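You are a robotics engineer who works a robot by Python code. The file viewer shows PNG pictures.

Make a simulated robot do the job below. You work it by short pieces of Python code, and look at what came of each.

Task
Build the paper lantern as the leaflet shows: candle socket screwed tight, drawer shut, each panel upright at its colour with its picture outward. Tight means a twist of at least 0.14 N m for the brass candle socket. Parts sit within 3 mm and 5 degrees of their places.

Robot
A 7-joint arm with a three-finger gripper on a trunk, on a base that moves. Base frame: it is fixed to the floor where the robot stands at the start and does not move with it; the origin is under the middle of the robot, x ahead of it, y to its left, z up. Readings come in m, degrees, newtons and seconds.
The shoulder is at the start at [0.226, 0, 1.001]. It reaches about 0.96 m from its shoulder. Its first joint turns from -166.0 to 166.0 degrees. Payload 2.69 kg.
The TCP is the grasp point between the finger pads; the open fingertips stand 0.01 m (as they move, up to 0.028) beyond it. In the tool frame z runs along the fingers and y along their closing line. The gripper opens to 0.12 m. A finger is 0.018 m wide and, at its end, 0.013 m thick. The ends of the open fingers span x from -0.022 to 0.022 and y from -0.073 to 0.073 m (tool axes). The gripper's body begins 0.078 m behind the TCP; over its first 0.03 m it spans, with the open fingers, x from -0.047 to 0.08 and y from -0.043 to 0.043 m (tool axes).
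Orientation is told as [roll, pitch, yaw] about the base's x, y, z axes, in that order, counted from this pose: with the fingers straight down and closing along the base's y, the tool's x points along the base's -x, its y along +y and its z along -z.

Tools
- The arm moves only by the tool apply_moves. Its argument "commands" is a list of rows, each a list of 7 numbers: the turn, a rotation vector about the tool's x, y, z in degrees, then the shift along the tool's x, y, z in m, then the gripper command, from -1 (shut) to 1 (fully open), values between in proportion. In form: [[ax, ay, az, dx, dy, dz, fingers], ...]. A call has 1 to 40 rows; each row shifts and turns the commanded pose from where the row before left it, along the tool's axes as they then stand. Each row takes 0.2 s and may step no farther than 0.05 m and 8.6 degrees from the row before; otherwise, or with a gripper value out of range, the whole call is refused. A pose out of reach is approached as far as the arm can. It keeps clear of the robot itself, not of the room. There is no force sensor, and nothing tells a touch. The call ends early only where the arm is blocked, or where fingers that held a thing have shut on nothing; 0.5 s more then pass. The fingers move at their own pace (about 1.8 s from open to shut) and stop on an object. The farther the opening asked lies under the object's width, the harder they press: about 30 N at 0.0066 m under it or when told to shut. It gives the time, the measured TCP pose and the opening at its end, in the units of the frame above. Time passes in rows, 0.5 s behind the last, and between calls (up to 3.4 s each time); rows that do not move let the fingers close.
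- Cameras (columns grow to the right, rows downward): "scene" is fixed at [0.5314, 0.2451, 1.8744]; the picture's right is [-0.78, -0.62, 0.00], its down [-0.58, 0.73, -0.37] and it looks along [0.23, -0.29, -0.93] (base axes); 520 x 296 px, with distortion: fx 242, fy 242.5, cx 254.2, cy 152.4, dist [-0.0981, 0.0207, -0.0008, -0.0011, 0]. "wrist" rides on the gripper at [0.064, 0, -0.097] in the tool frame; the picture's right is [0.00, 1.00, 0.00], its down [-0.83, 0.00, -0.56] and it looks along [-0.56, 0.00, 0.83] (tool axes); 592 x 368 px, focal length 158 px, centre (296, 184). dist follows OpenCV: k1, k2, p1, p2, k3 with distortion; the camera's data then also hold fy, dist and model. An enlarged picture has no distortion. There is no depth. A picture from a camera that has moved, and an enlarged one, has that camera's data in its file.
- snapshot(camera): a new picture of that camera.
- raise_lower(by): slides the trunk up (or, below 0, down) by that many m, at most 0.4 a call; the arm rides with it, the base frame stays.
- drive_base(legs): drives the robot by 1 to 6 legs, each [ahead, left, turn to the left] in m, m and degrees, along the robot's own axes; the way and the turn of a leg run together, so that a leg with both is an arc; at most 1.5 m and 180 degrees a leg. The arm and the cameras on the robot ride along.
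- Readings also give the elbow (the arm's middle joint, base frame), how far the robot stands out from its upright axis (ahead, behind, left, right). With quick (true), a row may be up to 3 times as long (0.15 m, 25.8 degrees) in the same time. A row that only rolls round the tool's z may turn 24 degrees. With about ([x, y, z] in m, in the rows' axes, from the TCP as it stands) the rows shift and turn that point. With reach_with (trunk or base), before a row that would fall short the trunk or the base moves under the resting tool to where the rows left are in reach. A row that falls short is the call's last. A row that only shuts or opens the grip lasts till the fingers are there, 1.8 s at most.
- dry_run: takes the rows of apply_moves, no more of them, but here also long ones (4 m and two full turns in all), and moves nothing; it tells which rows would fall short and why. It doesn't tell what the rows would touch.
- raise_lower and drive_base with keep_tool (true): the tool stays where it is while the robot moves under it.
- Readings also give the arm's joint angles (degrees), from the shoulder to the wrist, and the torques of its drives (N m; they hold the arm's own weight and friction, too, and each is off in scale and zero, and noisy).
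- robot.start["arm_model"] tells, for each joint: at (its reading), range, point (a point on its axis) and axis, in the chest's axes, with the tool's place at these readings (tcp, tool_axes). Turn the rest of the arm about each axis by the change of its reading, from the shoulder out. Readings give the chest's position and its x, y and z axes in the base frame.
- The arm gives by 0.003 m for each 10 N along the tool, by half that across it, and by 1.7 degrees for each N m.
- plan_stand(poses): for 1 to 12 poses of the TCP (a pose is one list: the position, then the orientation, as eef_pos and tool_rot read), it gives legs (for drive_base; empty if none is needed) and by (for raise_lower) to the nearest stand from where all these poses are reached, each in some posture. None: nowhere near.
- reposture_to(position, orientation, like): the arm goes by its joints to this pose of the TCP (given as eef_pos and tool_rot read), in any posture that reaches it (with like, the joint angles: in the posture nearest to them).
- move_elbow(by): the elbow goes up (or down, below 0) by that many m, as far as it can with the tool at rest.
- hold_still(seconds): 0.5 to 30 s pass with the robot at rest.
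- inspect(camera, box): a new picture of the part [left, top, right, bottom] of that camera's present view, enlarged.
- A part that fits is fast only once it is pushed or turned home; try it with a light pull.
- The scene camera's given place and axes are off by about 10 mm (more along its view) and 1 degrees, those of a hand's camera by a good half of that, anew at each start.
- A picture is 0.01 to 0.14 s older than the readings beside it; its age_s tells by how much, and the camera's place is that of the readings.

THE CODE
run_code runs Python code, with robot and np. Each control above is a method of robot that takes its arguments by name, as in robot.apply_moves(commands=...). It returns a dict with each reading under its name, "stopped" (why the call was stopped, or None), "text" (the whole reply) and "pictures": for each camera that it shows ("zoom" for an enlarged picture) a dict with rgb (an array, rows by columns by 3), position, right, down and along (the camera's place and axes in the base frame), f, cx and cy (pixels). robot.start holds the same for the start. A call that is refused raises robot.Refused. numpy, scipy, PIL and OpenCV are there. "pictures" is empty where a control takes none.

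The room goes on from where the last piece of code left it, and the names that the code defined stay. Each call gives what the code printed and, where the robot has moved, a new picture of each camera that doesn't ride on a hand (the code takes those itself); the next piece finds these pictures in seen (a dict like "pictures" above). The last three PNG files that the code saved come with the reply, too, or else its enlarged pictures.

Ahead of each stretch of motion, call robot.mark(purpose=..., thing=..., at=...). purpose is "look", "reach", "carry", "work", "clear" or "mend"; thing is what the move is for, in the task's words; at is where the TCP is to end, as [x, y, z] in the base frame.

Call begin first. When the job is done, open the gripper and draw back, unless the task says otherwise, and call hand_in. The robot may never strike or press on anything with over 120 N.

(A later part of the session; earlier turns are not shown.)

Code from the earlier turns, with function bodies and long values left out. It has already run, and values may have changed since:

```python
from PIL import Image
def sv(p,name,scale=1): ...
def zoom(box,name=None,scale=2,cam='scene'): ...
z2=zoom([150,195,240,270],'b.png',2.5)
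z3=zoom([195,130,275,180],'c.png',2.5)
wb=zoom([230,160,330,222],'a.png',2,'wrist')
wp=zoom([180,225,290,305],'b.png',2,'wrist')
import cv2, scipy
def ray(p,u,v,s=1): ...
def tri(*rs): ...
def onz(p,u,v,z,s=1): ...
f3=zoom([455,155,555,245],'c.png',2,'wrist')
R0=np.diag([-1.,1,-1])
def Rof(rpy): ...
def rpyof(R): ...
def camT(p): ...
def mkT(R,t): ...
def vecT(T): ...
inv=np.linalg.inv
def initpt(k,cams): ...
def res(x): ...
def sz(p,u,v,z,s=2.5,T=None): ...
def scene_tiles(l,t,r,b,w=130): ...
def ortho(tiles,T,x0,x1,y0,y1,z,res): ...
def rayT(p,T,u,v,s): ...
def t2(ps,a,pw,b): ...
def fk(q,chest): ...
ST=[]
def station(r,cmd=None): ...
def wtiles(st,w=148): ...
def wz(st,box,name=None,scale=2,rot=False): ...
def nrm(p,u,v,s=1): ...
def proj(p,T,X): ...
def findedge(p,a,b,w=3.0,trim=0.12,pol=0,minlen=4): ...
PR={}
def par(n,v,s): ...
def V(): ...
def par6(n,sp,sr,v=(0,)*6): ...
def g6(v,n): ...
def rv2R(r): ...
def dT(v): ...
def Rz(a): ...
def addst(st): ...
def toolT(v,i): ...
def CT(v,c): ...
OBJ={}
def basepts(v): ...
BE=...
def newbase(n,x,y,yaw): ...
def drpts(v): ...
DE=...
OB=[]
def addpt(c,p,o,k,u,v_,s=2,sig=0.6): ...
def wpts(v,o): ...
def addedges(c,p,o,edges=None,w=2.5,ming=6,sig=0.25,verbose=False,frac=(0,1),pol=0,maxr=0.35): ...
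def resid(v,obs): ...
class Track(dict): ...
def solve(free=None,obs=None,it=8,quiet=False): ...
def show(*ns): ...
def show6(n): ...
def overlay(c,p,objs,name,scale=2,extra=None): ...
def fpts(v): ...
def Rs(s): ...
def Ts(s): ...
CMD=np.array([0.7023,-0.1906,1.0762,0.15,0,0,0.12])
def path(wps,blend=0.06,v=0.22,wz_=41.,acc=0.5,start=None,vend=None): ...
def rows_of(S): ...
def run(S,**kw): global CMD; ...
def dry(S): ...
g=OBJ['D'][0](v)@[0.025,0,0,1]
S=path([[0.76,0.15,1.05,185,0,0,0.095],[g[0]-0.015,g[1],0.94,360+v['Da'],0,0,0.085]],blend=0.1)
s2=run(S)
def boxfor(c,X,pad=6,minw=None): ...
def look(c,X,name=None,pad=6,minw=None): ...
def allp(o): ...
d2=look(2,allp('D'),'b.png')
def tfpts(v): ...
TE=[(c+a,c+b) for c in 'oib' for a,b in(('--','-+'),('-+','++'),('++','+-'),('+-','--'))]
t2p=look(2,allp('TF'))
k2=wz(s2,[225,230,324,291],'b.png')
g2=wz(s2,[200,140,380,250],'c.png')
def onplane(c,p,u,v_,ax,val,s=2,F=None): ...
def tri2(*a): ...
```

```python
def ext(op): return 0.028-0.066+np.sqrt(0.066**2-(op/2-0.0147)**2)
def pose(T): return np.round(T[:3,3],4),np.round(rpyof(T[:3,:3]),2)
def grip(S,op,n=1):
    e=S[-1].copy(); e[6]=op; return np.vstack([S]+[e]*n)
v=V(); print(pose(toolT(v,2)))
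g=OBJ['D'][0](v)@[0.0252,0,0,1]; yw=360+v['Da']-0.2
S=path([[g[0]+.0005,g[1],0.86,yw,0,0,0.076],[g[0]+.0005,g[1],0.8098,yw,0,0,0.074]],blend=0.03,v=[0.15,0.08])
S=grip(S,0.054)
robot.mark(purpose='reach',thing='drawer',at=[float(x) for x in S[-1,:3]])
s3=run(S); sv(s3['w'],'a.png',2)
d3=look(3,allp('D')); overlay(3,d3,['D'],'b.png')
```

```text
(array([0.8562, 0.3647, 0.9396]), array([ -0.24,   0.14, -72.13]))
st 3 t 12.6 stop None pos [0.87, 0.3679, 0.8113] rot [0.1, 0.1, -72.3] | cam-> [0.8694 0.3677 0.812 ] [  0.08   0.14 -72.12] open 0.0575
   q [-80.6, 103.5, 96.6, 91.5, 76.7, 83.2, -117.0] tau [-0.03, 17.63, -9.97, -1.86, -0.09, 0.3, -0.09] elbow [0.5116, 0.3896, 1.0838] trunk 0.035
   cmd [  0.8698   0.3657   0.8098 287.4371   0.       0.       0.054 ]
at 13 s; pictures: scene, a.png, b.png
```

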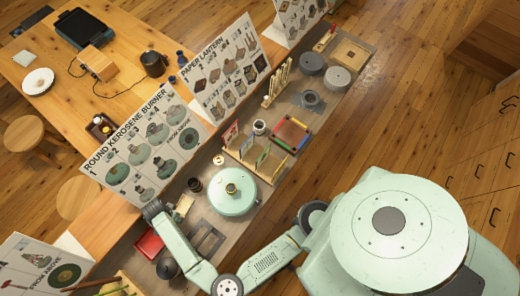

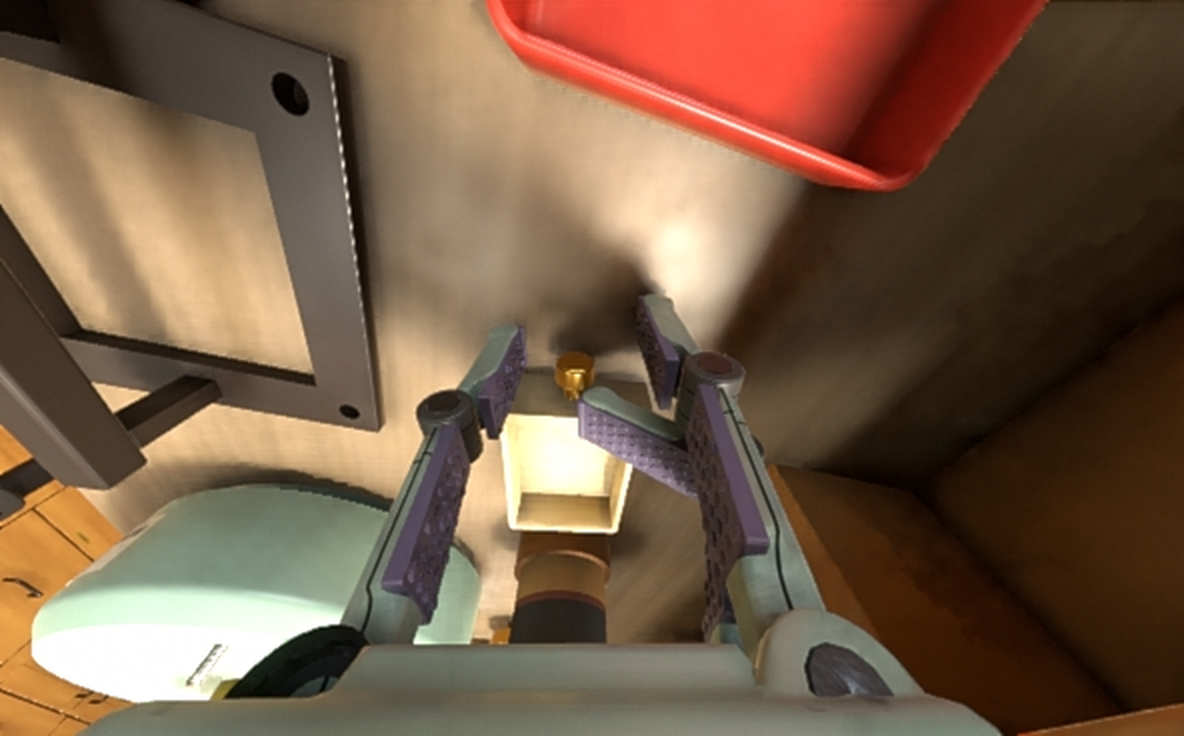

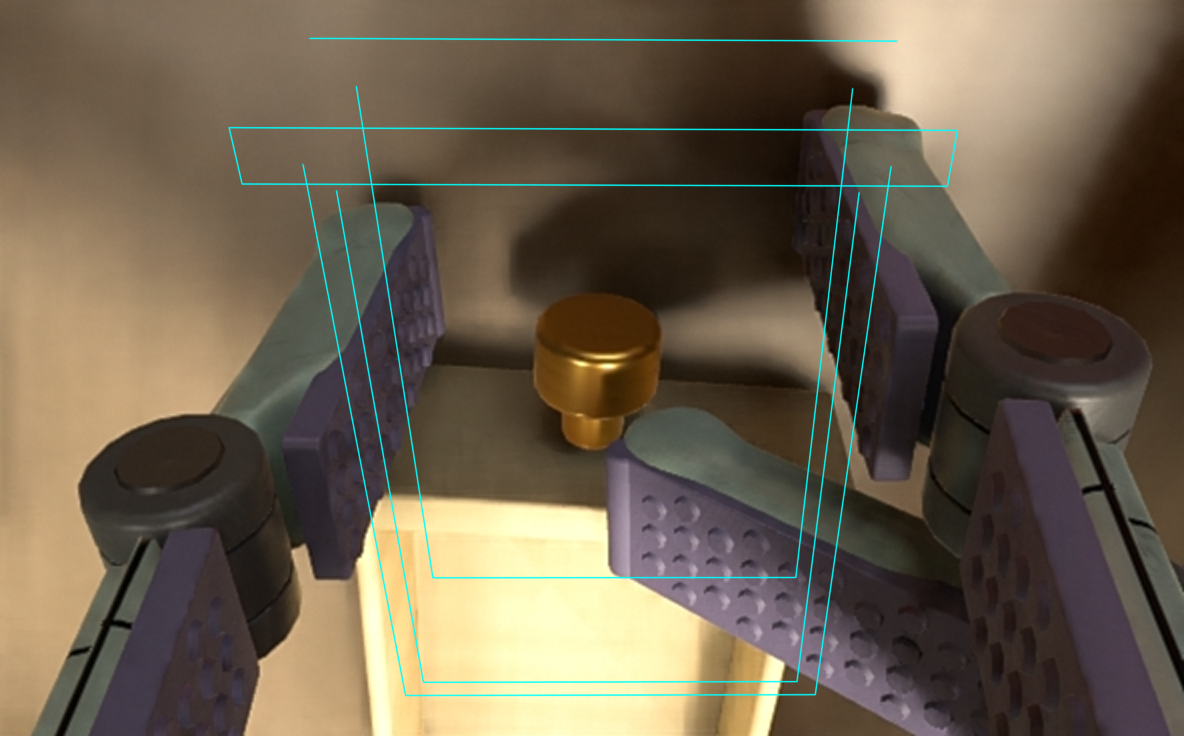

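```python
print(S); print(np.array(rows_of(S))); print(s3['r']['text'])
zs3=zoom([135,180,222,265],'a.png',2.5)
w3=wz(s3,[200,140,380,280],'b.png')
overlay(3,s3['w'],['TF','D'],'c.png')
```

```text
[[  0.8568   0.3646   0.94   287.4365   0.       0.       0.085 ]
 [  0.8584   0.3648   0.9304 287.4366   0.       0.       0.0839]
 [  0.8627   0.3651   0.9038 287.4368   0.       0.       0.0809]
 [  0.8671   0.3655   0.8756 287.437    0.       0.       0.0779]
 [  0.8693   0.3657   0.8527 287.4371   0.       0.       0.076 ]
 [  0.8698   0.3657   0.835  287.4371   0.       0.       0.075 ]
 [  0.8698   0.3657   0.8192 287.4371   0.       0.       0.0744]
 [  0.8698   0.3657   0.8098 287.4371   0.       0.       0.074 ]
 [  0.8698   0.3657   0.8098 287.4371   0.       0.       0.054 ]]
[[ 0.      0.     -0.0001 -0.0003  0.0015  0.0096  0.3986]
 [ 0.      0.     -0.0002 -0.0009  0.0043  0.0266  0.3488]
 [ 0.      0.     -0.0002 -0.001   0.0043  0.0282  0.2976]
 [ 0.      0.     -0.0001 -0.0005  0.0022  0.0229  0.2661]
 [ 0.      0.     -0.     -0.0001  0.0006  0.0177  0.2501]
 [ 0.      0.     -0.     -0.      0.      0.0158  0.2396]
 [ 0.      0.      0.      0.      0.      0.0094  0.2333]
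 [ 0.      0.      0.      0.      0.      0.     -0.1   ]]
t: 12.6
eef_pos: [0.87, 0.3679, 0.8113]
tool_rot: [0.1, 0.1, -72.3]
opening: 0.0575
joint angles: [-80.6, 103.5, 96.6, 91.5, 76.7, 83.2, -117.0]
joint torques: [-0.03, 17.63, -9.97, -1.86, -0.09, 0.3, -0.09]
elbow: [0.5116, 0.3896, 1.0838]
joints allow a turn about the tool's z of: [290.0, -60.0]
trunk travel left (down, up): [-0.578, 0.035]
robot x, y, heading: [0.1936, 0.0474, 0.2]
stands out: [0.737, 0.306, 0.408, 0.306]
chest position: [0.3194, 0.0508, 1.0004]
chest axes: [[1.0, 0.0023, 0.0002], [-0.0023, 1.0, 0.0001], [-0.0002, -0.0001, 1.0]]
at 13 s; pictures: a.png, b.png, c.png
```

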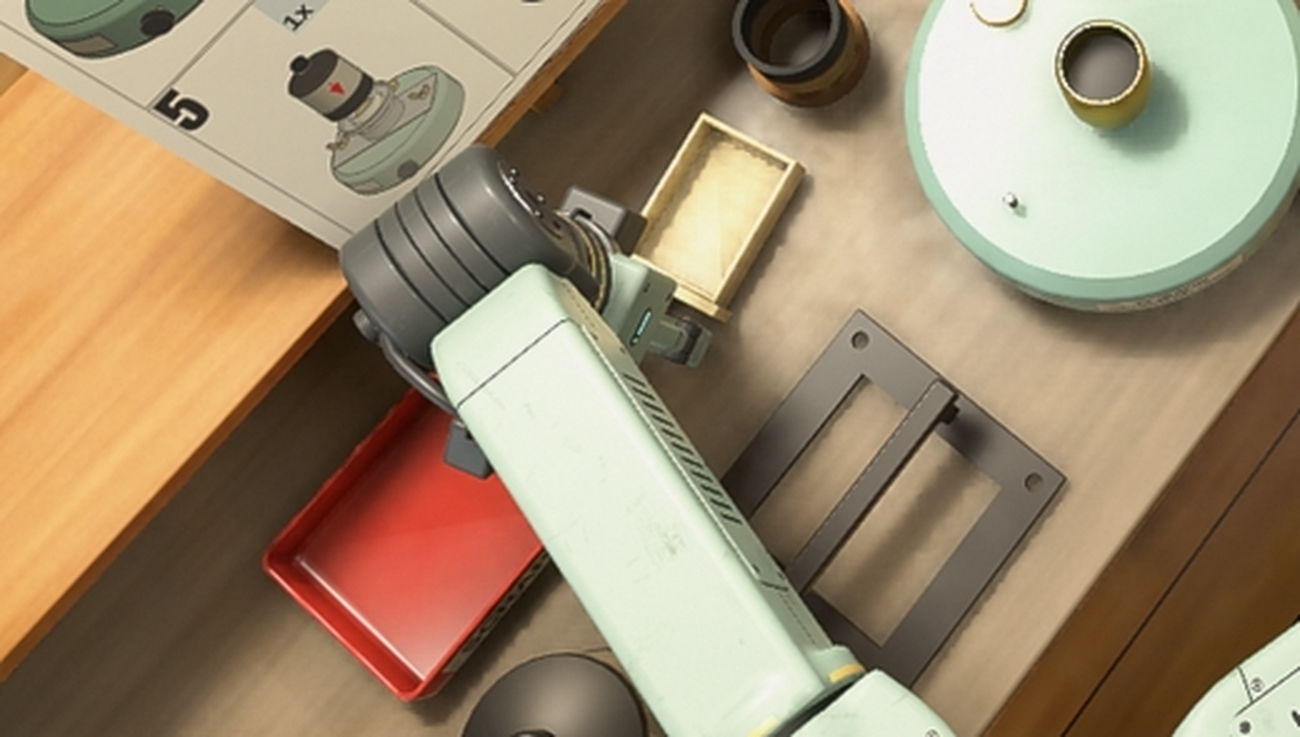

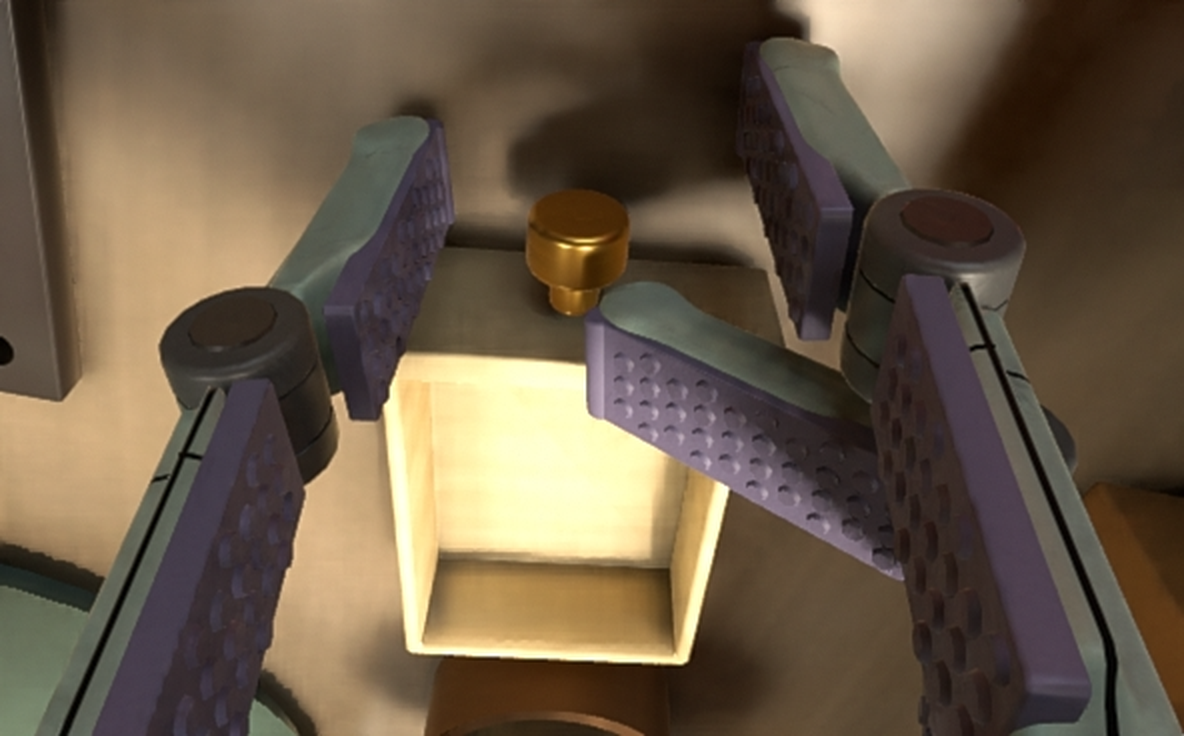

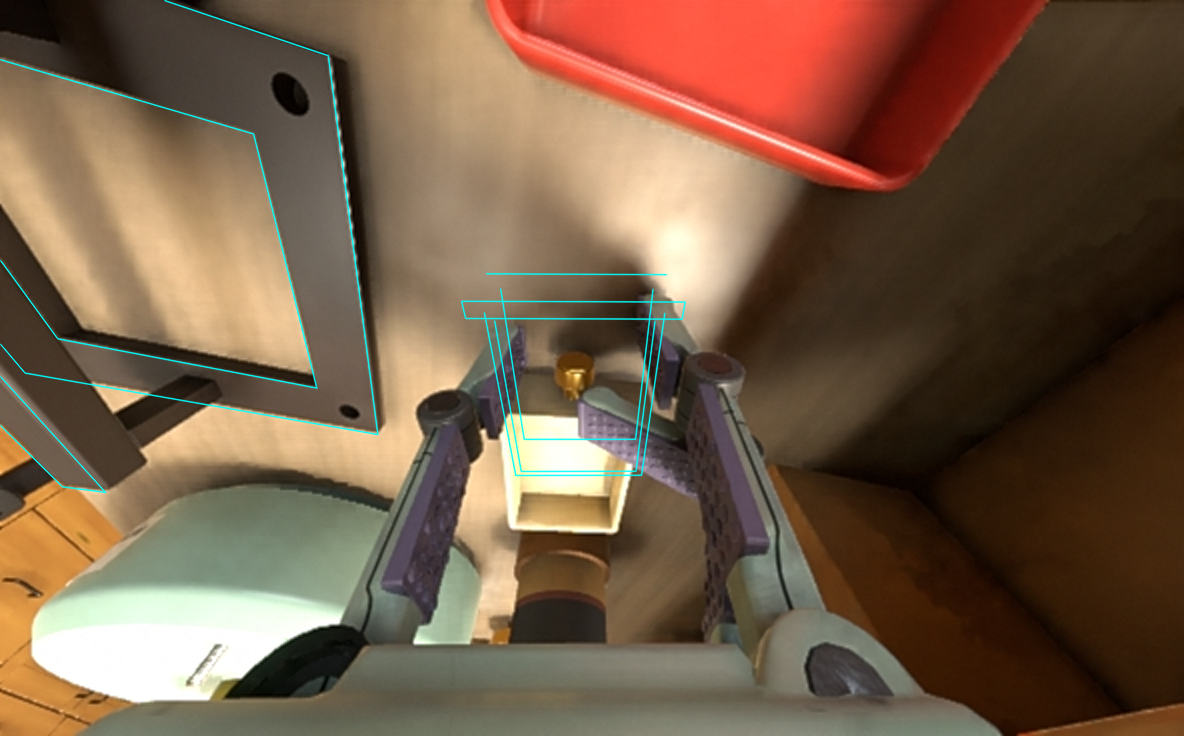

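```python
def newdrawer(n,x,y,a):
    par(n+'x',x,.02);par(n+'y',y,.02);par(n+'a',a,5)
    OBJ[n]=(lambda v:mkT(Rz(v[n+'a']),[v[n+'x'],v[n+'y'],v['zt']]),drpts,DE)
newdrawer('D2',.876,.345,-75)
for n,uv in {'bt+':(703,113),'bt-':(797,162)}.items(): addpt('S',zs3,'D2',n,*uv,2.5,1.5)
for n,uv in {'bt+':(690,664),'bt-':(408,654),'pob+':(767,268)}.items(): addpt(3,w3,'D2',n,*uv,2,1.5)
print(addedges(3,s3['w'],'TF',[('o++','o+-'),('o-+','o++',(0.7,1)),('i++','i+-'),('i-+','i++',(0.5,1)),('i+-','i--',(0,0.7)),('o+-','o--',(0,0.4))],w=2,verbose=True))
solve(); show6('X'); show('D2x','D2y','D2a','zt'); v=V(); print(pose(toolT(v,3)))
g=OBJ['D2'][0](v)@[0.0252,0,0,1]; yw=360+v['D2a']-0.2; print(g,yw)
c=CMD.copy()
S=path([[c[0],c[1],0.835,c[3],0,0,0.06],[c[0],c[1],0.856,c[3],0,0,0.07],[g[0]+.0005,g[1],0.852,yw,0,0,0.08]],blend=0.012,v=[0.08,0.1,0.12])
robot.mark(purpose='mend',thing='drawer',at=[float(x) for x in S[-1,:3]])
s4=run(S); sv(s4['w'],'a.png',2)
d4=look(4,allp('D2')); overlay(4,d4,['D2'],'b.png')
```

```text
('o++', 'o+-') (86.7, 0.13)
('o-+', 'o++', (0.7, 1)) (18.0, 0.09)
('i++', 'i+-') (61.6, 0.06)
('i-+', 'i++', (0.5, 1)) (36.2, 0.12)
('i+-', 'i--', (0, 0.7)) (33.2, 0.09)
('o+-', 'o--', (0, 0.4)) (95.2, 0.1)
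6
rms 0.73 n 414 last step 0.00753
X [ 3.96 -5.64  4.87] [ 0.36  0.45 -0.06] sd [0.2  0.32 0.65] [0.07 0.06 0.06]
D2x=0.8741(0.0007)  D2y=0.3422(0.0008)  D2a=-76.6343(0.4357)  zt=0.7795(0.0008)
(array([0.8698, 0.3678, 0.812 ]), array([  0.07,   0.12, -72.18]))
[0.8799 0.3177 0.7795 1.    ] 283.16569797983385
st 4 t 14.3 stop None pos [0.8814, 0.3178, 0.8519] rot [0.0, 0.2, -76.8] | cam-> [0.8799 0.3191 0.8537] [ -0.11   0.16 -76.51] open 0.0802
   q [-77.9, 107.1, 93.2, 94.4, 73.2, 85.8, -118.4] tau [-0.48, 17.79, -11.27, -2.84, 0.04, 0.22, -0.15] elbow [0.5265, 0.3826, 1.1035] trunk 0.035
   cmd [  0.8804   0.3177   0.852  283.1657   0.       0.       0.08  ]
at 14 s; pictures: scene, a.png, b.png
```

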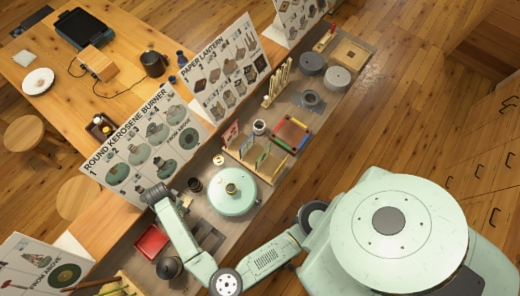

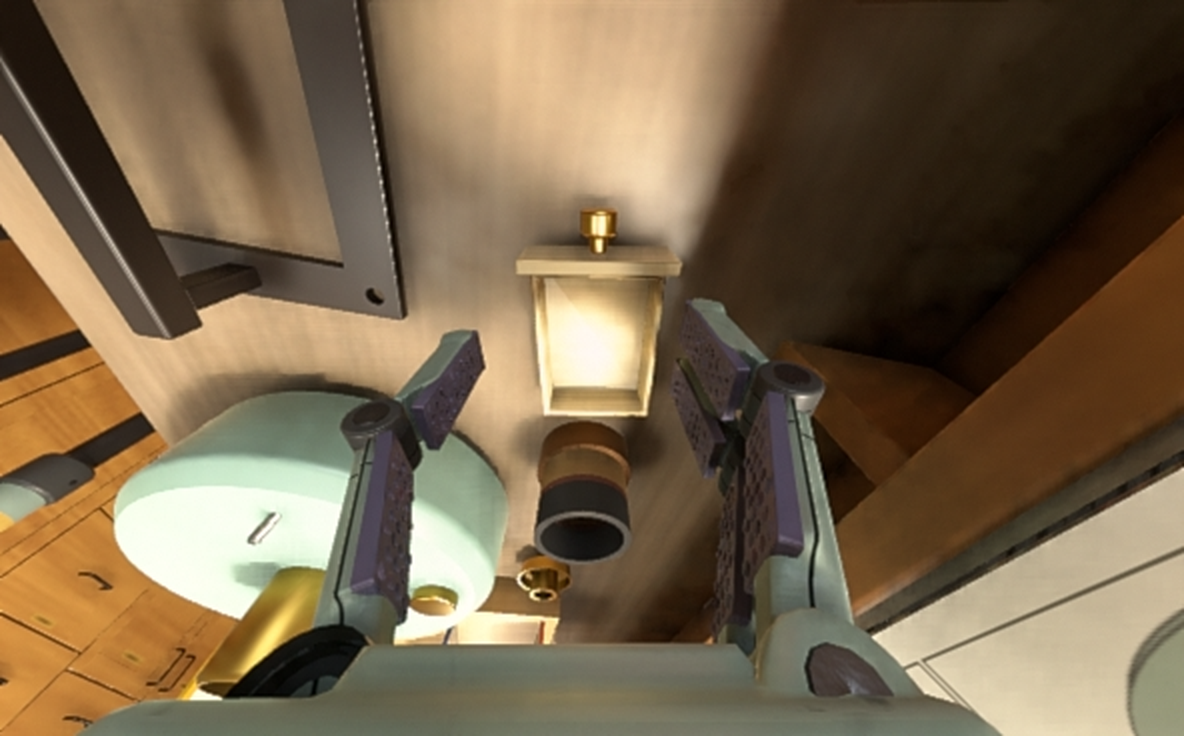

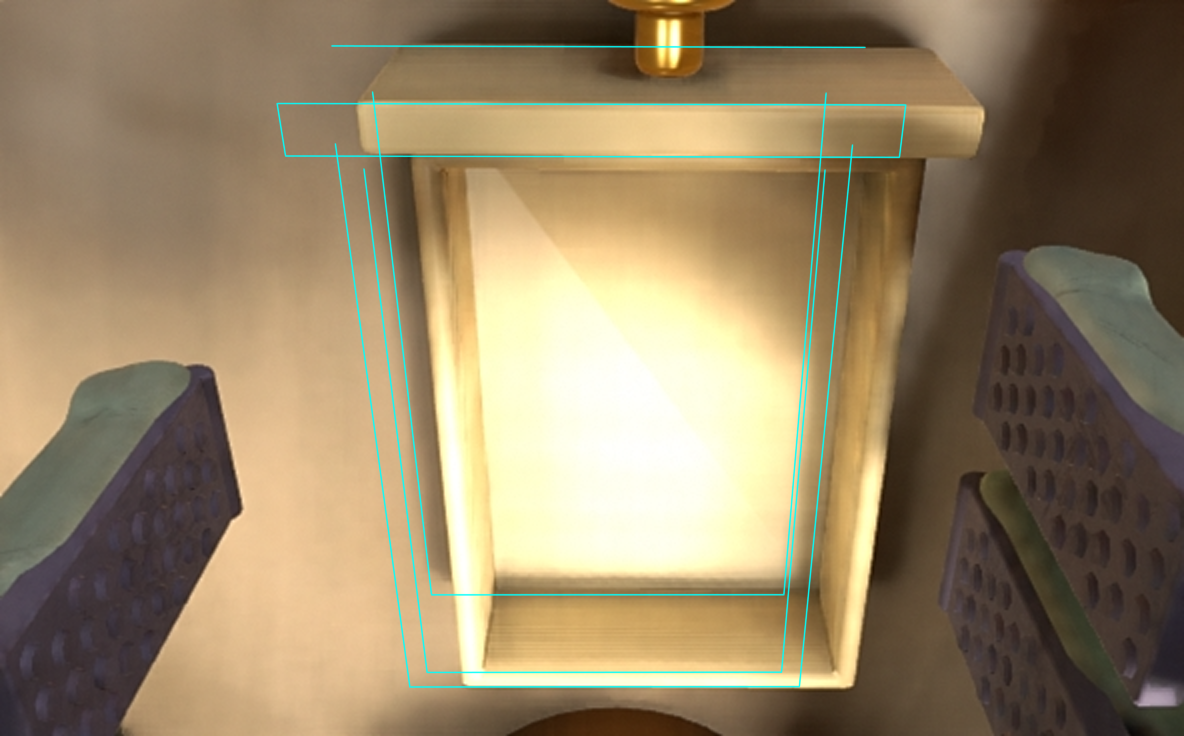

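```python
newdrawer('D3',.882,.344,-76.6)
for n,uv in {'bt+':(855,688),'bt-':(463,686),'pot-':(357,101),'pot+':(986,106),'pit-':(362,153),'pit+':(978,157)}.items(): addpt(4,d4,'D3',n,*uv,2,1.5)
par('shx',.965,.02);par('sha',2,2);par('shz',.91,.03);par('shb',.89,.03)
def shpts(v): return {'a':np.array([0,0.5,v['shz']]),'b':np.array([0,-0.6,v['shz']]),'c':np.array([0,0.5,v['shb']]),'d':np.array([0,-0.6,v['shb']])}
OBJ['SH']=(lambda v:mkT(Rz(v['sha']),[v['shx'],0,0]),shpts,[('a','b'),('c','d')])
def addline(c,p,o,k,uv1,uv2,s=2,sig=1.0): OB.append(dict(c=c,o=o,k=tuple(k),m=np.array([nrm(p,*uv1,s),nrm(p,*uv2,s)]),sg=sig/p['f'],p=id(p)))
addline(4,s4['w'],'SH',('a','b'),(855,612),(1184,420));addline(4,s4['w'],'SH',('c','d'),(840,520),(1184,215))
addline(2,s2['w'],'SH',('a','b'),(1085,0),(590,640));addline(2,s2['w'],'SH',('c','d'),(1030,0),(572,640))
addline(0,wp,'SH',('c','d'),(20,456),(1184,437),sig=2);addline(0,wp,'SH',('a','b'),(30,504),(1184,488),sig=2)
solve()
print(addedges(4,d4,'D3',DE[:4]+[('pob-','pob+')],w=2,sig=0.6))
print(addedges(4,s4['w'],'TF',[('o++','o+-',(0.2,1)),('i++','i+-',(0.1,1)),('i+-','i--',(0,0.7)),('o+-','o--',(0,0.6))],w=2))
solve(); show('shx','sha','shz','shb','D3x','D3y','D3a','zt'); v=V(); print(pose(toolT(v,4)))
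g=OBJ['D3'][0](v)@[0.026,0,0,1]; yw=360+v['D3a']-0.2; print(g,yw,'shelf x here',v['shx']-np.radians(v['sha'])*g[1])
assert v['shx']-np.radians(v['sha'])*g[1]-g[0]>0.06
S=path([[g[0],g[1]-.0005,0.84,yw,0,0,0.08],[g[0],g[1]-.0005,0.8095,yw,0,0,0.08]],blend=0.008,v=[0.06,0.06])
S=grip(S,0.054)
robot.mark(purpose='mend',thing='drawer',at=[float(x) for x in S[-1,:3]])
s5=run(S); sv(s5['w'],'a.png',2)
d5=look(5,allp('D3')); overlay(5,d5,['D3'],'b.png')
```

```text
rms 0.73 n 438 last step 0.00891
5
4
rms 0.72 n 456 last step 0.0092
shx=0.9639(0.0017)  sha=1.6487(0.1178)  shz=0.9112(0.0010)  shb=0.8937(0.0012)  D3x=0.8823(0.0003)  D3y=0.3443(0.0004)  D3a=-76.8856(0.1325)  zt=0.7797(0.0007)
(array([0.8804, 0.3183, 0.8527]), array([ -0.06,   0.14, -76.66]))
[0.8882 0.3189 0.7797 1.    ] 282.91443353529945 shelf x here 0.9547690034079117
st 5 t 16.8 stop None pos [0.8891, 0.3205, 0.8101] rot [-0.1, 0.2, -76.8] | cam-> [0.8881 0.3198 0.8101] [ -0.19   0.06 -76.46] open 0.0603
   q [-76.3, 104.1, 96.8, 93.7, 76.3, 82.7, -118.7] tau [-0.64, 19.23, -11.81, -2.4, 0.04, 0.2, -0.19] elbow [0.5345, 0.3835, 1.0843] trunk 0.035
   cmd [  0.8882   0.3184   0.8095 282.9144   0.       0.       0.054 ]
at 17 s; pictures: scene, a.png, b.png
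```

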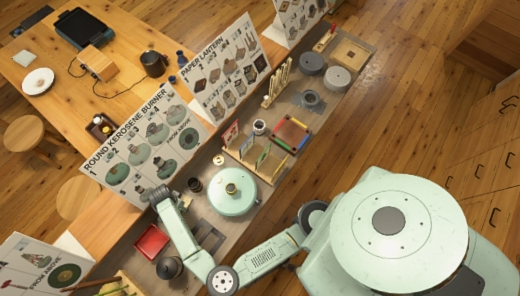

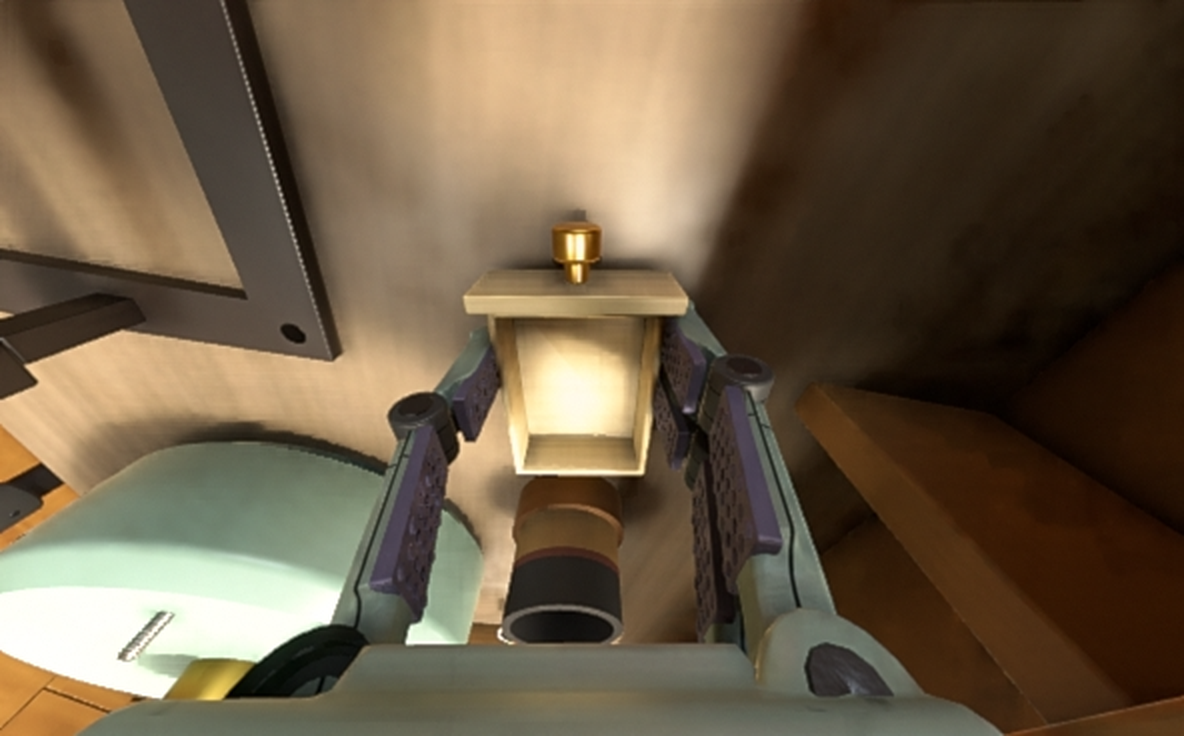

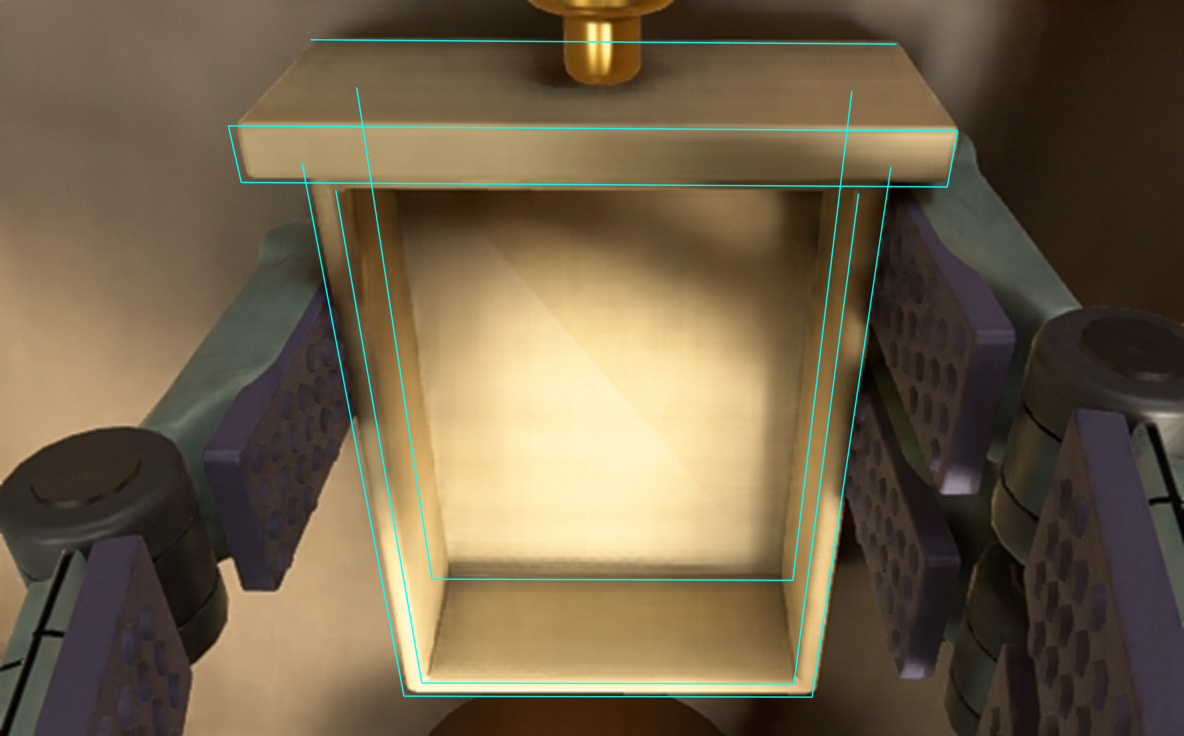

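```python
print(addedges(5,s5['w'],'TF',[('o++','o+-',(0.3,1)),('i++','i+-',(0.2,1)),('i+-','i--',(0,0.7)),('o+-','o--',(0,0.6))],w=2))
S=path([[0.88,0.32,0.90,280,0,0,.054],[0.80,0.20,1.03,215,0,0,.054],[0.685,-0.10,1.03,105,0,0,.054],[0.59,-0.265,1.01,40,0,0,.054],[0.55,-0.2828,0.91,1.4,0,0,.054]],blend=0.06,wz_=42.5)
dry(S); print(S[::3])
assert len(S)<=41
robot.mark(purpose='carry',thing='drawer',at=[0.612,-0.281,0.822])
s6=run(S); sv(s6['w'],'a.png',2)
b6=look(6,allp('B0')); overlay(6,b6,['B0'],'b.png')
```

```text
4
37 rows: every row is in reach
[[  0.8882   0.3184   0.8095 282.9144   0.       0.       0.054 ]
 [  0.8775   0.3138   0.8901 277.3113   0.       0.       0.054 ]
 [  0.8457   0.2685   0.9558 252.1234   0.       0.       0.054 ]
 [  0.8148   0.2213   1.0045 226.9219   0.       0.       0.054 ]
 [  0.7862   0.1632   1.0287 201.7203   0.       0.       0.054 ]
 [  0.7598   0.0951   1.03   176.5188   0.       0.       0.054 ]
 [  0.7334   0.0263   1.03   151.3172   0.       0.       0.054 ]
 [  0.7071  -0.0424   1.03   126.1156   0.       0.       0.054 ]
 [  0.6777  -0.1098   1.0277 100.9141   0.       0.       0.054 ]
 [  0.6422  -0.1743   1.021   75.7125   0.       0.       0.054 ]
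 [  0.6059  -0.2359   1.0106  50.5109   0.       0.       0.054 ]
 [  0.5749  -0.2712   0.9713  25.3094   0.       0.       0.054 ]
 [  0.5519  -0.282    0.9147   3.2239   0.       0.       0.054 ]]
st 6 t 24.6 stop None pos [0.5515, -0.2818, 0.9107] rot [0.0, 0.0, 1.4] | cam-> [ 0.5516 -0.2831  0.9108] [-0.09 -0.09  1.67] open 0.0603
   q [2.8, 101.5, 71.1, 126.7, 69.4, 97.8, 45.9] tau [-0.28, 13.04, -10.18, -3.36, -0.14, 0.21, -0.17] elbow [0.7662, -0.0029, 1.0839] trunk 0.035
   cmd [ 0.55   -0.2828  0.91    1.4     0.      0.      0.054 ]
at 25 s; pictures: scene, a.png, b.png
```

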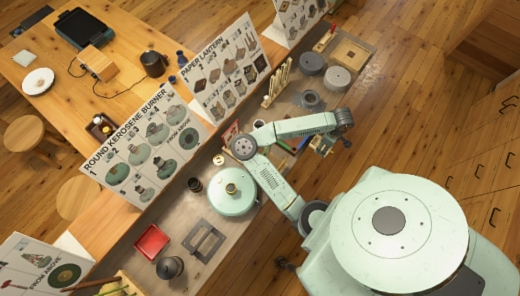

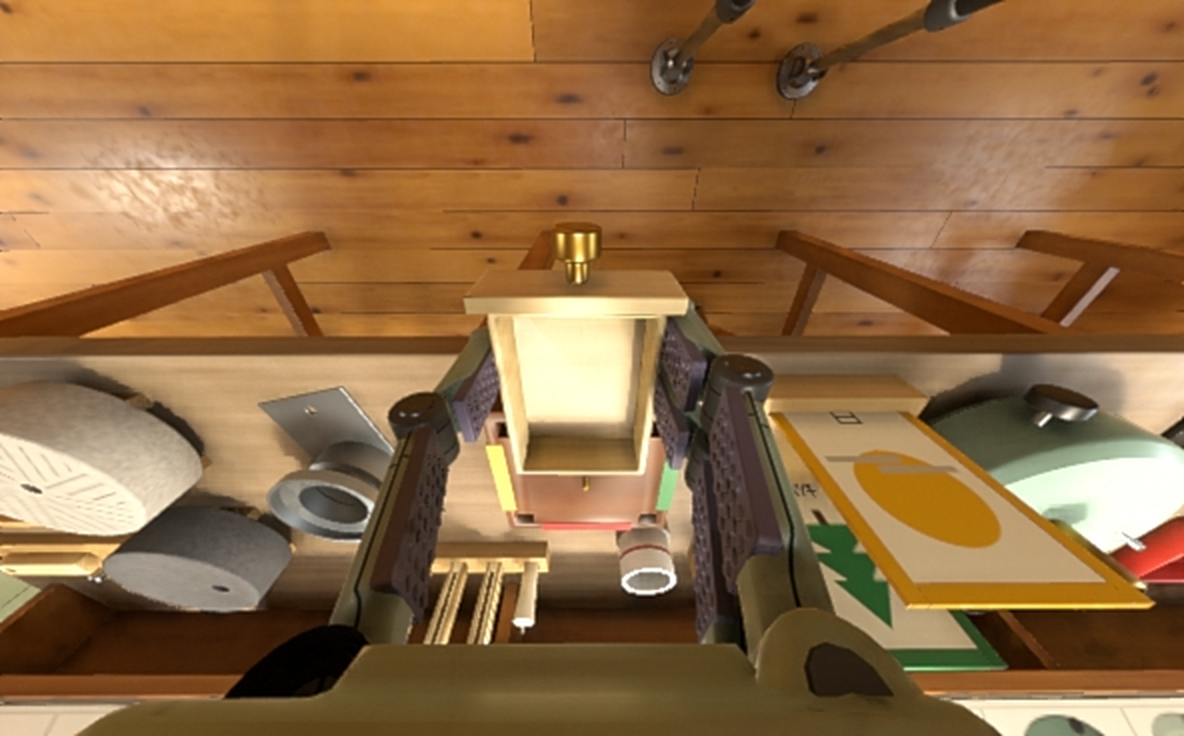

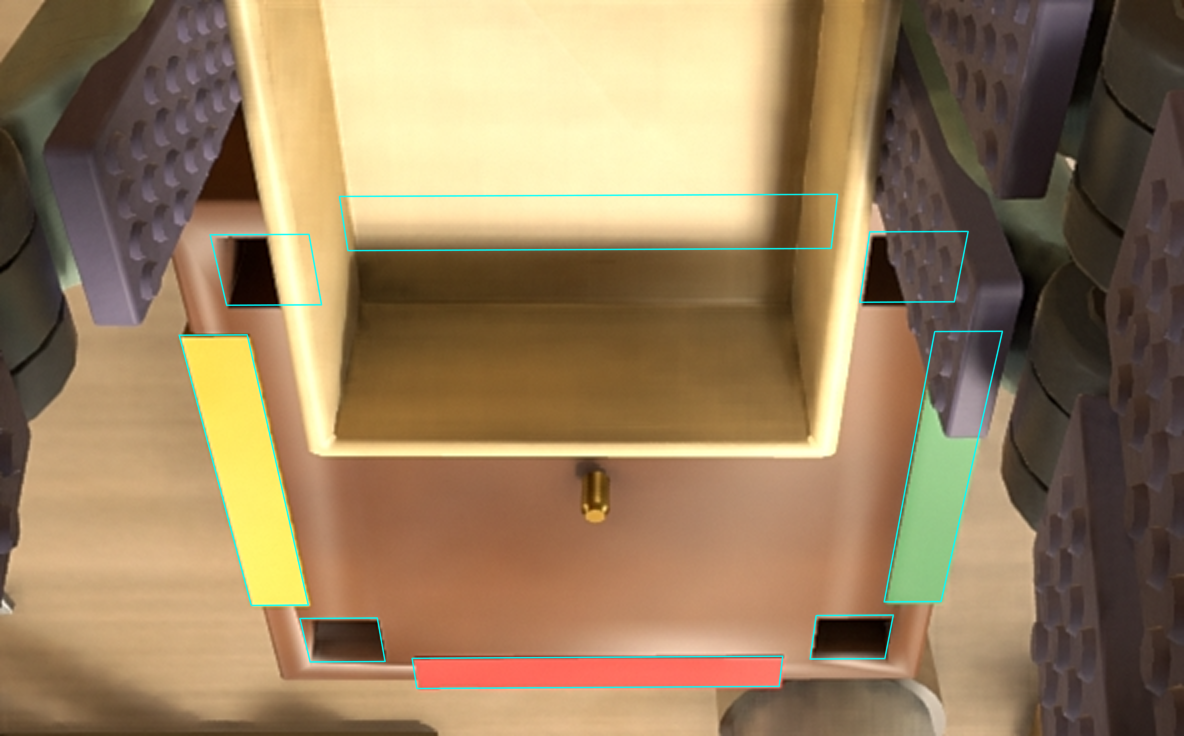

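```python
print(addedges(6,b6,'B0',[e for e in BE if e[0][0] in 'ry' or e[0][:2] in('h0','h3')]+[('gi-','go-'),('go-','go+',(0,0.5)),('gi+','gi-',(0.35,1))],w=2))
addpt(6,b6,'B0','stud',595,516,2,0.7)
newdrawer('D4',.882,.344,-76.6)
for k in 'xya': PR['D4'+k][0]=PR['D3'+k][0]
print(addedges(5,d5,'D4',[('bt-','bt+'),('bt-','ft-',(0,0.9)),('bt+','ft+',(0,0.8)),('pot-','pot+'),('pob-','pob+'),('ibt-','ibt+')],w=2.5,sig=0.8))
par('slt',-.009,.003)
print(addedges(0,wb,'B0',[('sf-','sf+'),('st-','st+')],w=2,ming=1,sig=0.3,maxr=0.6,verbose=True))
solve(); show6('X'); show('B0x','B0y','B0a','zt','bH','bW','slw','slf','slt','stud','dL','dW','dH')
v=V(); DH=inv(toolT(v,5))@OBJ['D4'][0](v); print('drawer in hand',DH[:3,3],rpyof(DH[:3,:3]),'tool',pose(toolT(v,6)))
def state_of(T,op,yaw_near):
    z=T[:3,2]; ax=np.cross([0,0,-1],z); a=np.arctan2(np.linalg.norm(ax),-z[2]); tv=ax/(np.linalg.norm(ax)+1e-12)*a
    M=rv2R(-tv)@T[:3,:3]@R0.T; y=np.degrees(np.arctan2(M[1,0],M[0,0])); y+=360*np.round((yaw_near-y)/360)
    return np.r_[T[:3,3],y,np.degrees(tv[:2]),op]
def tr(x,y,z): return mkT(np.eye(3),[x,y,z])
Tb=OBJ['B0'][0](v)
tgt=state_of(Tb@tr(-v['bW']-v['dL']-0.02,0,v['slf']+0.0008)@inv(DH),0.054,0); now=state_of(toolT(v,6),0.054,0)
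print(tgt,now-CMD)
e=tgt-(now-CMD)*np.array([.7,.7,.7,.7,0,0,0])
S=path([e],v=0.12)
s7=run(S); sv(s7['w'],'a.png',2)
b7=look(7,allp('B0')); overlay(7,b7,['B0'],'b.png')
```

```text
18
6
('sf-', 'sf+') (2.9, 0.68)
('st-', 'st+') (12.0, 0.07)
1
rms 0.75 n 516 last step 0.0418
X [ 3.98 -5.8   4.99] [ 0.28  0.44 -0.08] sd [0.18 0.31 0.64] [0.05 0.05 0.05]
B0x=0.7188(0.0004)  B0y=-0.2775(0.0003)  B0a=1.8488(0.0403)  zt=0.7797(0.0007)  bH=0.0439(0.0004)  bW=0.0780(0.0002)  slw=0.0307(0.0003)  slf=-0.0324(0.0007)  slt=-0.0086(0.0004)  stud=0.0091(0.0003)  dL=0.0834(0.0002)  dW=0.0300(0.0001)  dH=0.0233(0.0003)
drawer in hand [ 0.0252 -0.0001  0.0307] [-0.1084 -0.0864  0.0761] tool (array([ 0.5513, -0.2827,  0.9103]), array([-0.08, -0.08,  1.49]))
[ 0.5627 -0.2823  0.8226  1.9248 -0.1111  0.0829  0.054 ] [ 0.0013  0.0001  0.0003  0.0872 -0.0733 -0.085   0.    ]
st 7 t 26.0 stop None pos [0.5623, -0.2817, 0.8226] rot [0.2, 0.1, 2.0] | cam-> [ 0.5619 -0.2811  0.823 ] [0.23 0.01 2.24] open 0.0603
   q [1.3, 95.8, 82.9, 130.3, 80.8, 91.7, 46.2] tau [-0.02, 13.9, -10.52, -2.0, -0.03, 0.19, -0.19] elbow [0.7748, 0.0064, 1.04] trunk 0.035
   cmd [ 0.5617 -0.2824  0.8224  1.8638 -0.1111  0.0829  0.054 ]
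at 26 s; pictures: scene, a.png, b.png
```

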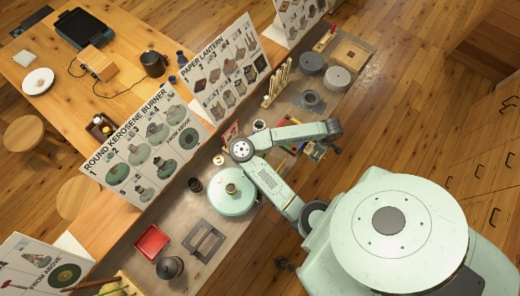

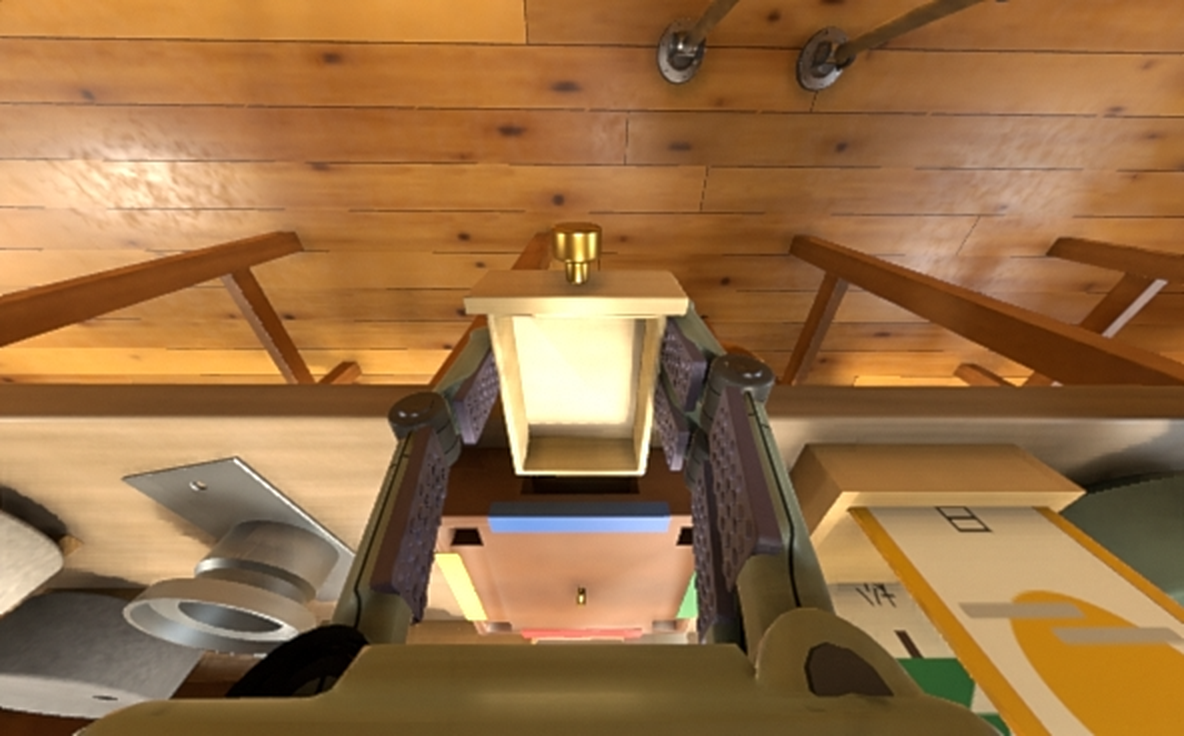

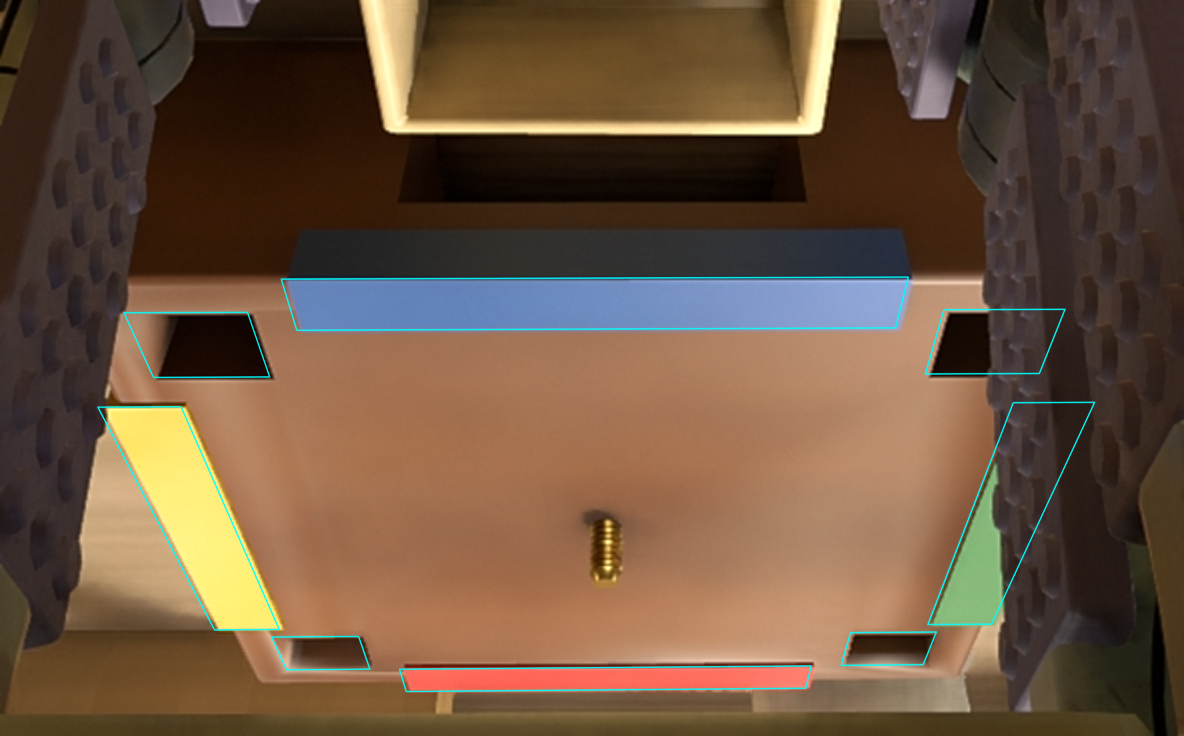

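```python
e7=[('bo-','bo+'),('bi+','bi-'),('bo+','bi+'),('bi-','bo-'),('yo-','yo+'),('yo+','yi+'),('ro-','ro+'),('h20','h21'),('h21','h22'),('h23','h20'),('h22','h23'),('h31','h32'),('h32','h33'),('h33','h30'),('h30','h31'),('h00','h01'),('h03','h00'),('h01','h02')]
print(addedges(7,b7,'B0',e7,w=2.5)); solve()
print(addedges(7,b7,'B0',e7,w=1.25))
print(addedges(7,b7,'B0',[('st-','st+'),('sf-','st-',(0.5,1)),('sf+','st+',(0.5,1)),('d1','d2',(0.76,0.97))],w=2,ming=1,maxr=0.6,verbose=True))
print(addedges(0,wb,'B0',[('sf-','sf+',(0.4,1))],w=2,ming=1,sig=0.4,maxr=1,verbose=True))
solve(); show6('X'); show('B0x','B0y','B0a','zt','bH','bW','slw','slf','slt','stud','dL','dW','dH')
v=V(); DH=inv(toolT(v,5))@OBJ['D4'][0](v); Tb=OBJ['B0'][0](v); M=inv(Tb)@toolT(v,7)@DH
for k in('bt-','bt+','bb-','bb+','fb-','fb+'): print(k,(M@np.r_[drpts(v)[k],1])[:3])
def crop(p,box,name,scale=6,gain=1.0,s=2):
    x0,y0,x1,y1=[int(b/s) for b in box]; im=np.clip(np.asarray(p['rgb']).astype(float)[y0:y1,x0:x1]*gain,0,255).astype(np.uint8)
    Image.fromarray(cv2.resize(im,None,fx=scale,fy=scale,interpolation=cv2.INTER_CUBIC)).save(name)
crop(wb,(380,50,780,190),'a.png',6,4)
P=wpts(v,'B0'); print((proj(wb,CT(v,0),[P['sf-'],P['sf+'],P['st+']])[0]+.5-[190,25])*6)
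```

```text
17
rms 0.77 n 550 last step 0.028
17
('st-', 'st+') (6.1, 0.03)
('sf-', 'st-', (0.5, 1)) (10.2, 0.14)
('sf+', 'st+', (0.5, 1)) (17.5, 0.09)
('d1', 'd2', (0.76, 0.97)) (8.6, 0.04)
4
('sf-', 'sf+', (0.4, 1)) (3.0, 0.42)
1
rms 0.79 n 560 last step 0.031
X [ 4.05 -5.79  4.96] [ 0.29  0.41 -0.08] sd [0.17 0.3  0.64] [0.05 0.05 0.05]
B0x=0.7188(0.0004)  B0y=-0.2773(0.0002)  B0a=1.8454(0.0369)  zt=0.7797(0.0007)  bH=0.0440(0.0002)  bW=0.0782(0.0002)  slw=0.0309(0.0001)  slf=-0.0322(0.0004)  slt=-0.0075(0.0001)  stud=0.0091(0.0003)  dL=0.0834(0.0002)  dW=0.0300(0.0001)  dH=0.0233(0.0003)
bt- [-0.0988 -0.0295 -0.0084]
bt+ [-0.0989  0.0305 -0.0082]
bb- [-0.0988 -0.0294 -0.0318]
bb+ [-0.0989  0.0306 -0.0315]
fb- [-0.1822 -0.0296 -0.0318]
fb+ [-0.1823  0.0305 -0.0315]
[[175.387  157.3982]
 [999.5414 136.5299]
 [990.4032 298.4391]]
at 26 s; pictures: a.png
```

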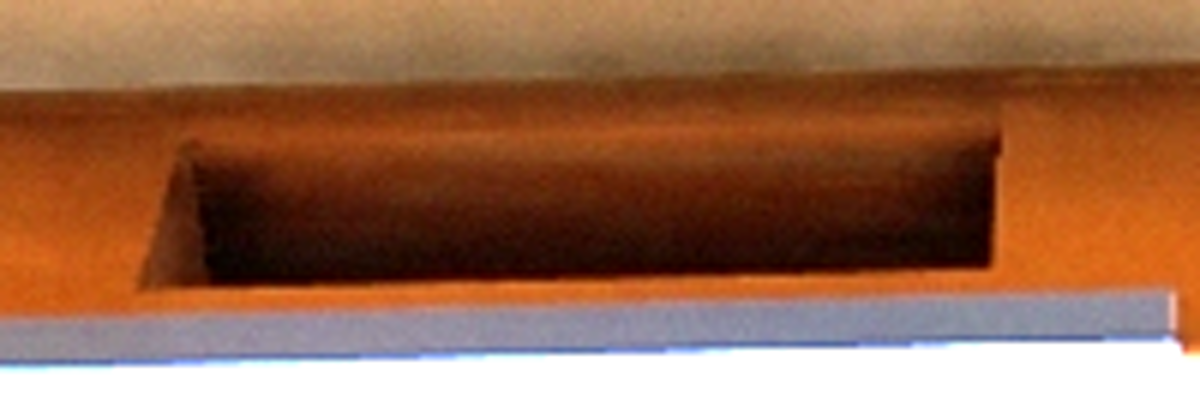

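```python
def shift(d,F=None,dyaw=0,op=None,base=None):
    e=(CMD if base is None else base).copy(); e[:3]+=(np.eye(3) if F is None else F[:3,:3])@np.array(d,float); e[3]+=dyaw
    if op is not None: e[6]=op
    return e
S=path([shift([0.0185,-0.0005,-0.0011],Tb)],v=0.05)
s8=run(S)
b8=look(8,allp('B0'))
print(addedges(8,b8,'B0',e7,w=2.5)); loc=lambda i:(lambda n:n.startswith(f's{i}_')); solve(loc(8),[q for q in OB if q['c']==8])
print(addedges(8,b8,'B0',e7,w=1.25)); solve(loc(8),[q for q in OB if q['c']==8]); overlay(8,b8,['B0'],'b.png')
v=V(); M=inv(Tb)@toolT(v,8)@DH
for k in('bt-','bt+','bb-','bb+','fb-','fb+'): print(k,(M@np.r_[drpts(v)[k],1])[:3])
```

```text
st 8 t 27.2 stop None pos [0.5798, -0.2834, 0.8223] rot [0.2, -0.1, 2.0] | cam-> [ 0.5809 -0.2828  0.8233] [0.09 0.05 2.21] open 0.0603
   q [-0.6, 95.5, 83.0, 128.8, 81.2, 92.0, 49.5] tau [-0.41, 13.98, -10.84, -1.59, 0.01, 0.14, -0.21] elbow [0.7775, 0.0196, 1.0406] trunk 0.035
   cmd [ 0.5802 -0.2823  0.8213  1.8638 -0.1111  0.0829  0.054 ]
18
rms 1.07 n 36 last step 0.01
16
rms 0.89 n 32 last step 0.00766
bt- [-0.0798 -0.0303 -0.0087]
bt+ [-0.08    0.0297 -0.0085]
bb- [-0.0798 -0.0302 -0.032 ]
bb+ [-0.0799  0.0298 -0.0318]
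fb- [-0.1633 -0.0304 -0.0321]
fb+ [-0.1634  0.0296 -0.0319]
at 27 s; pictures: scene, b.png
```

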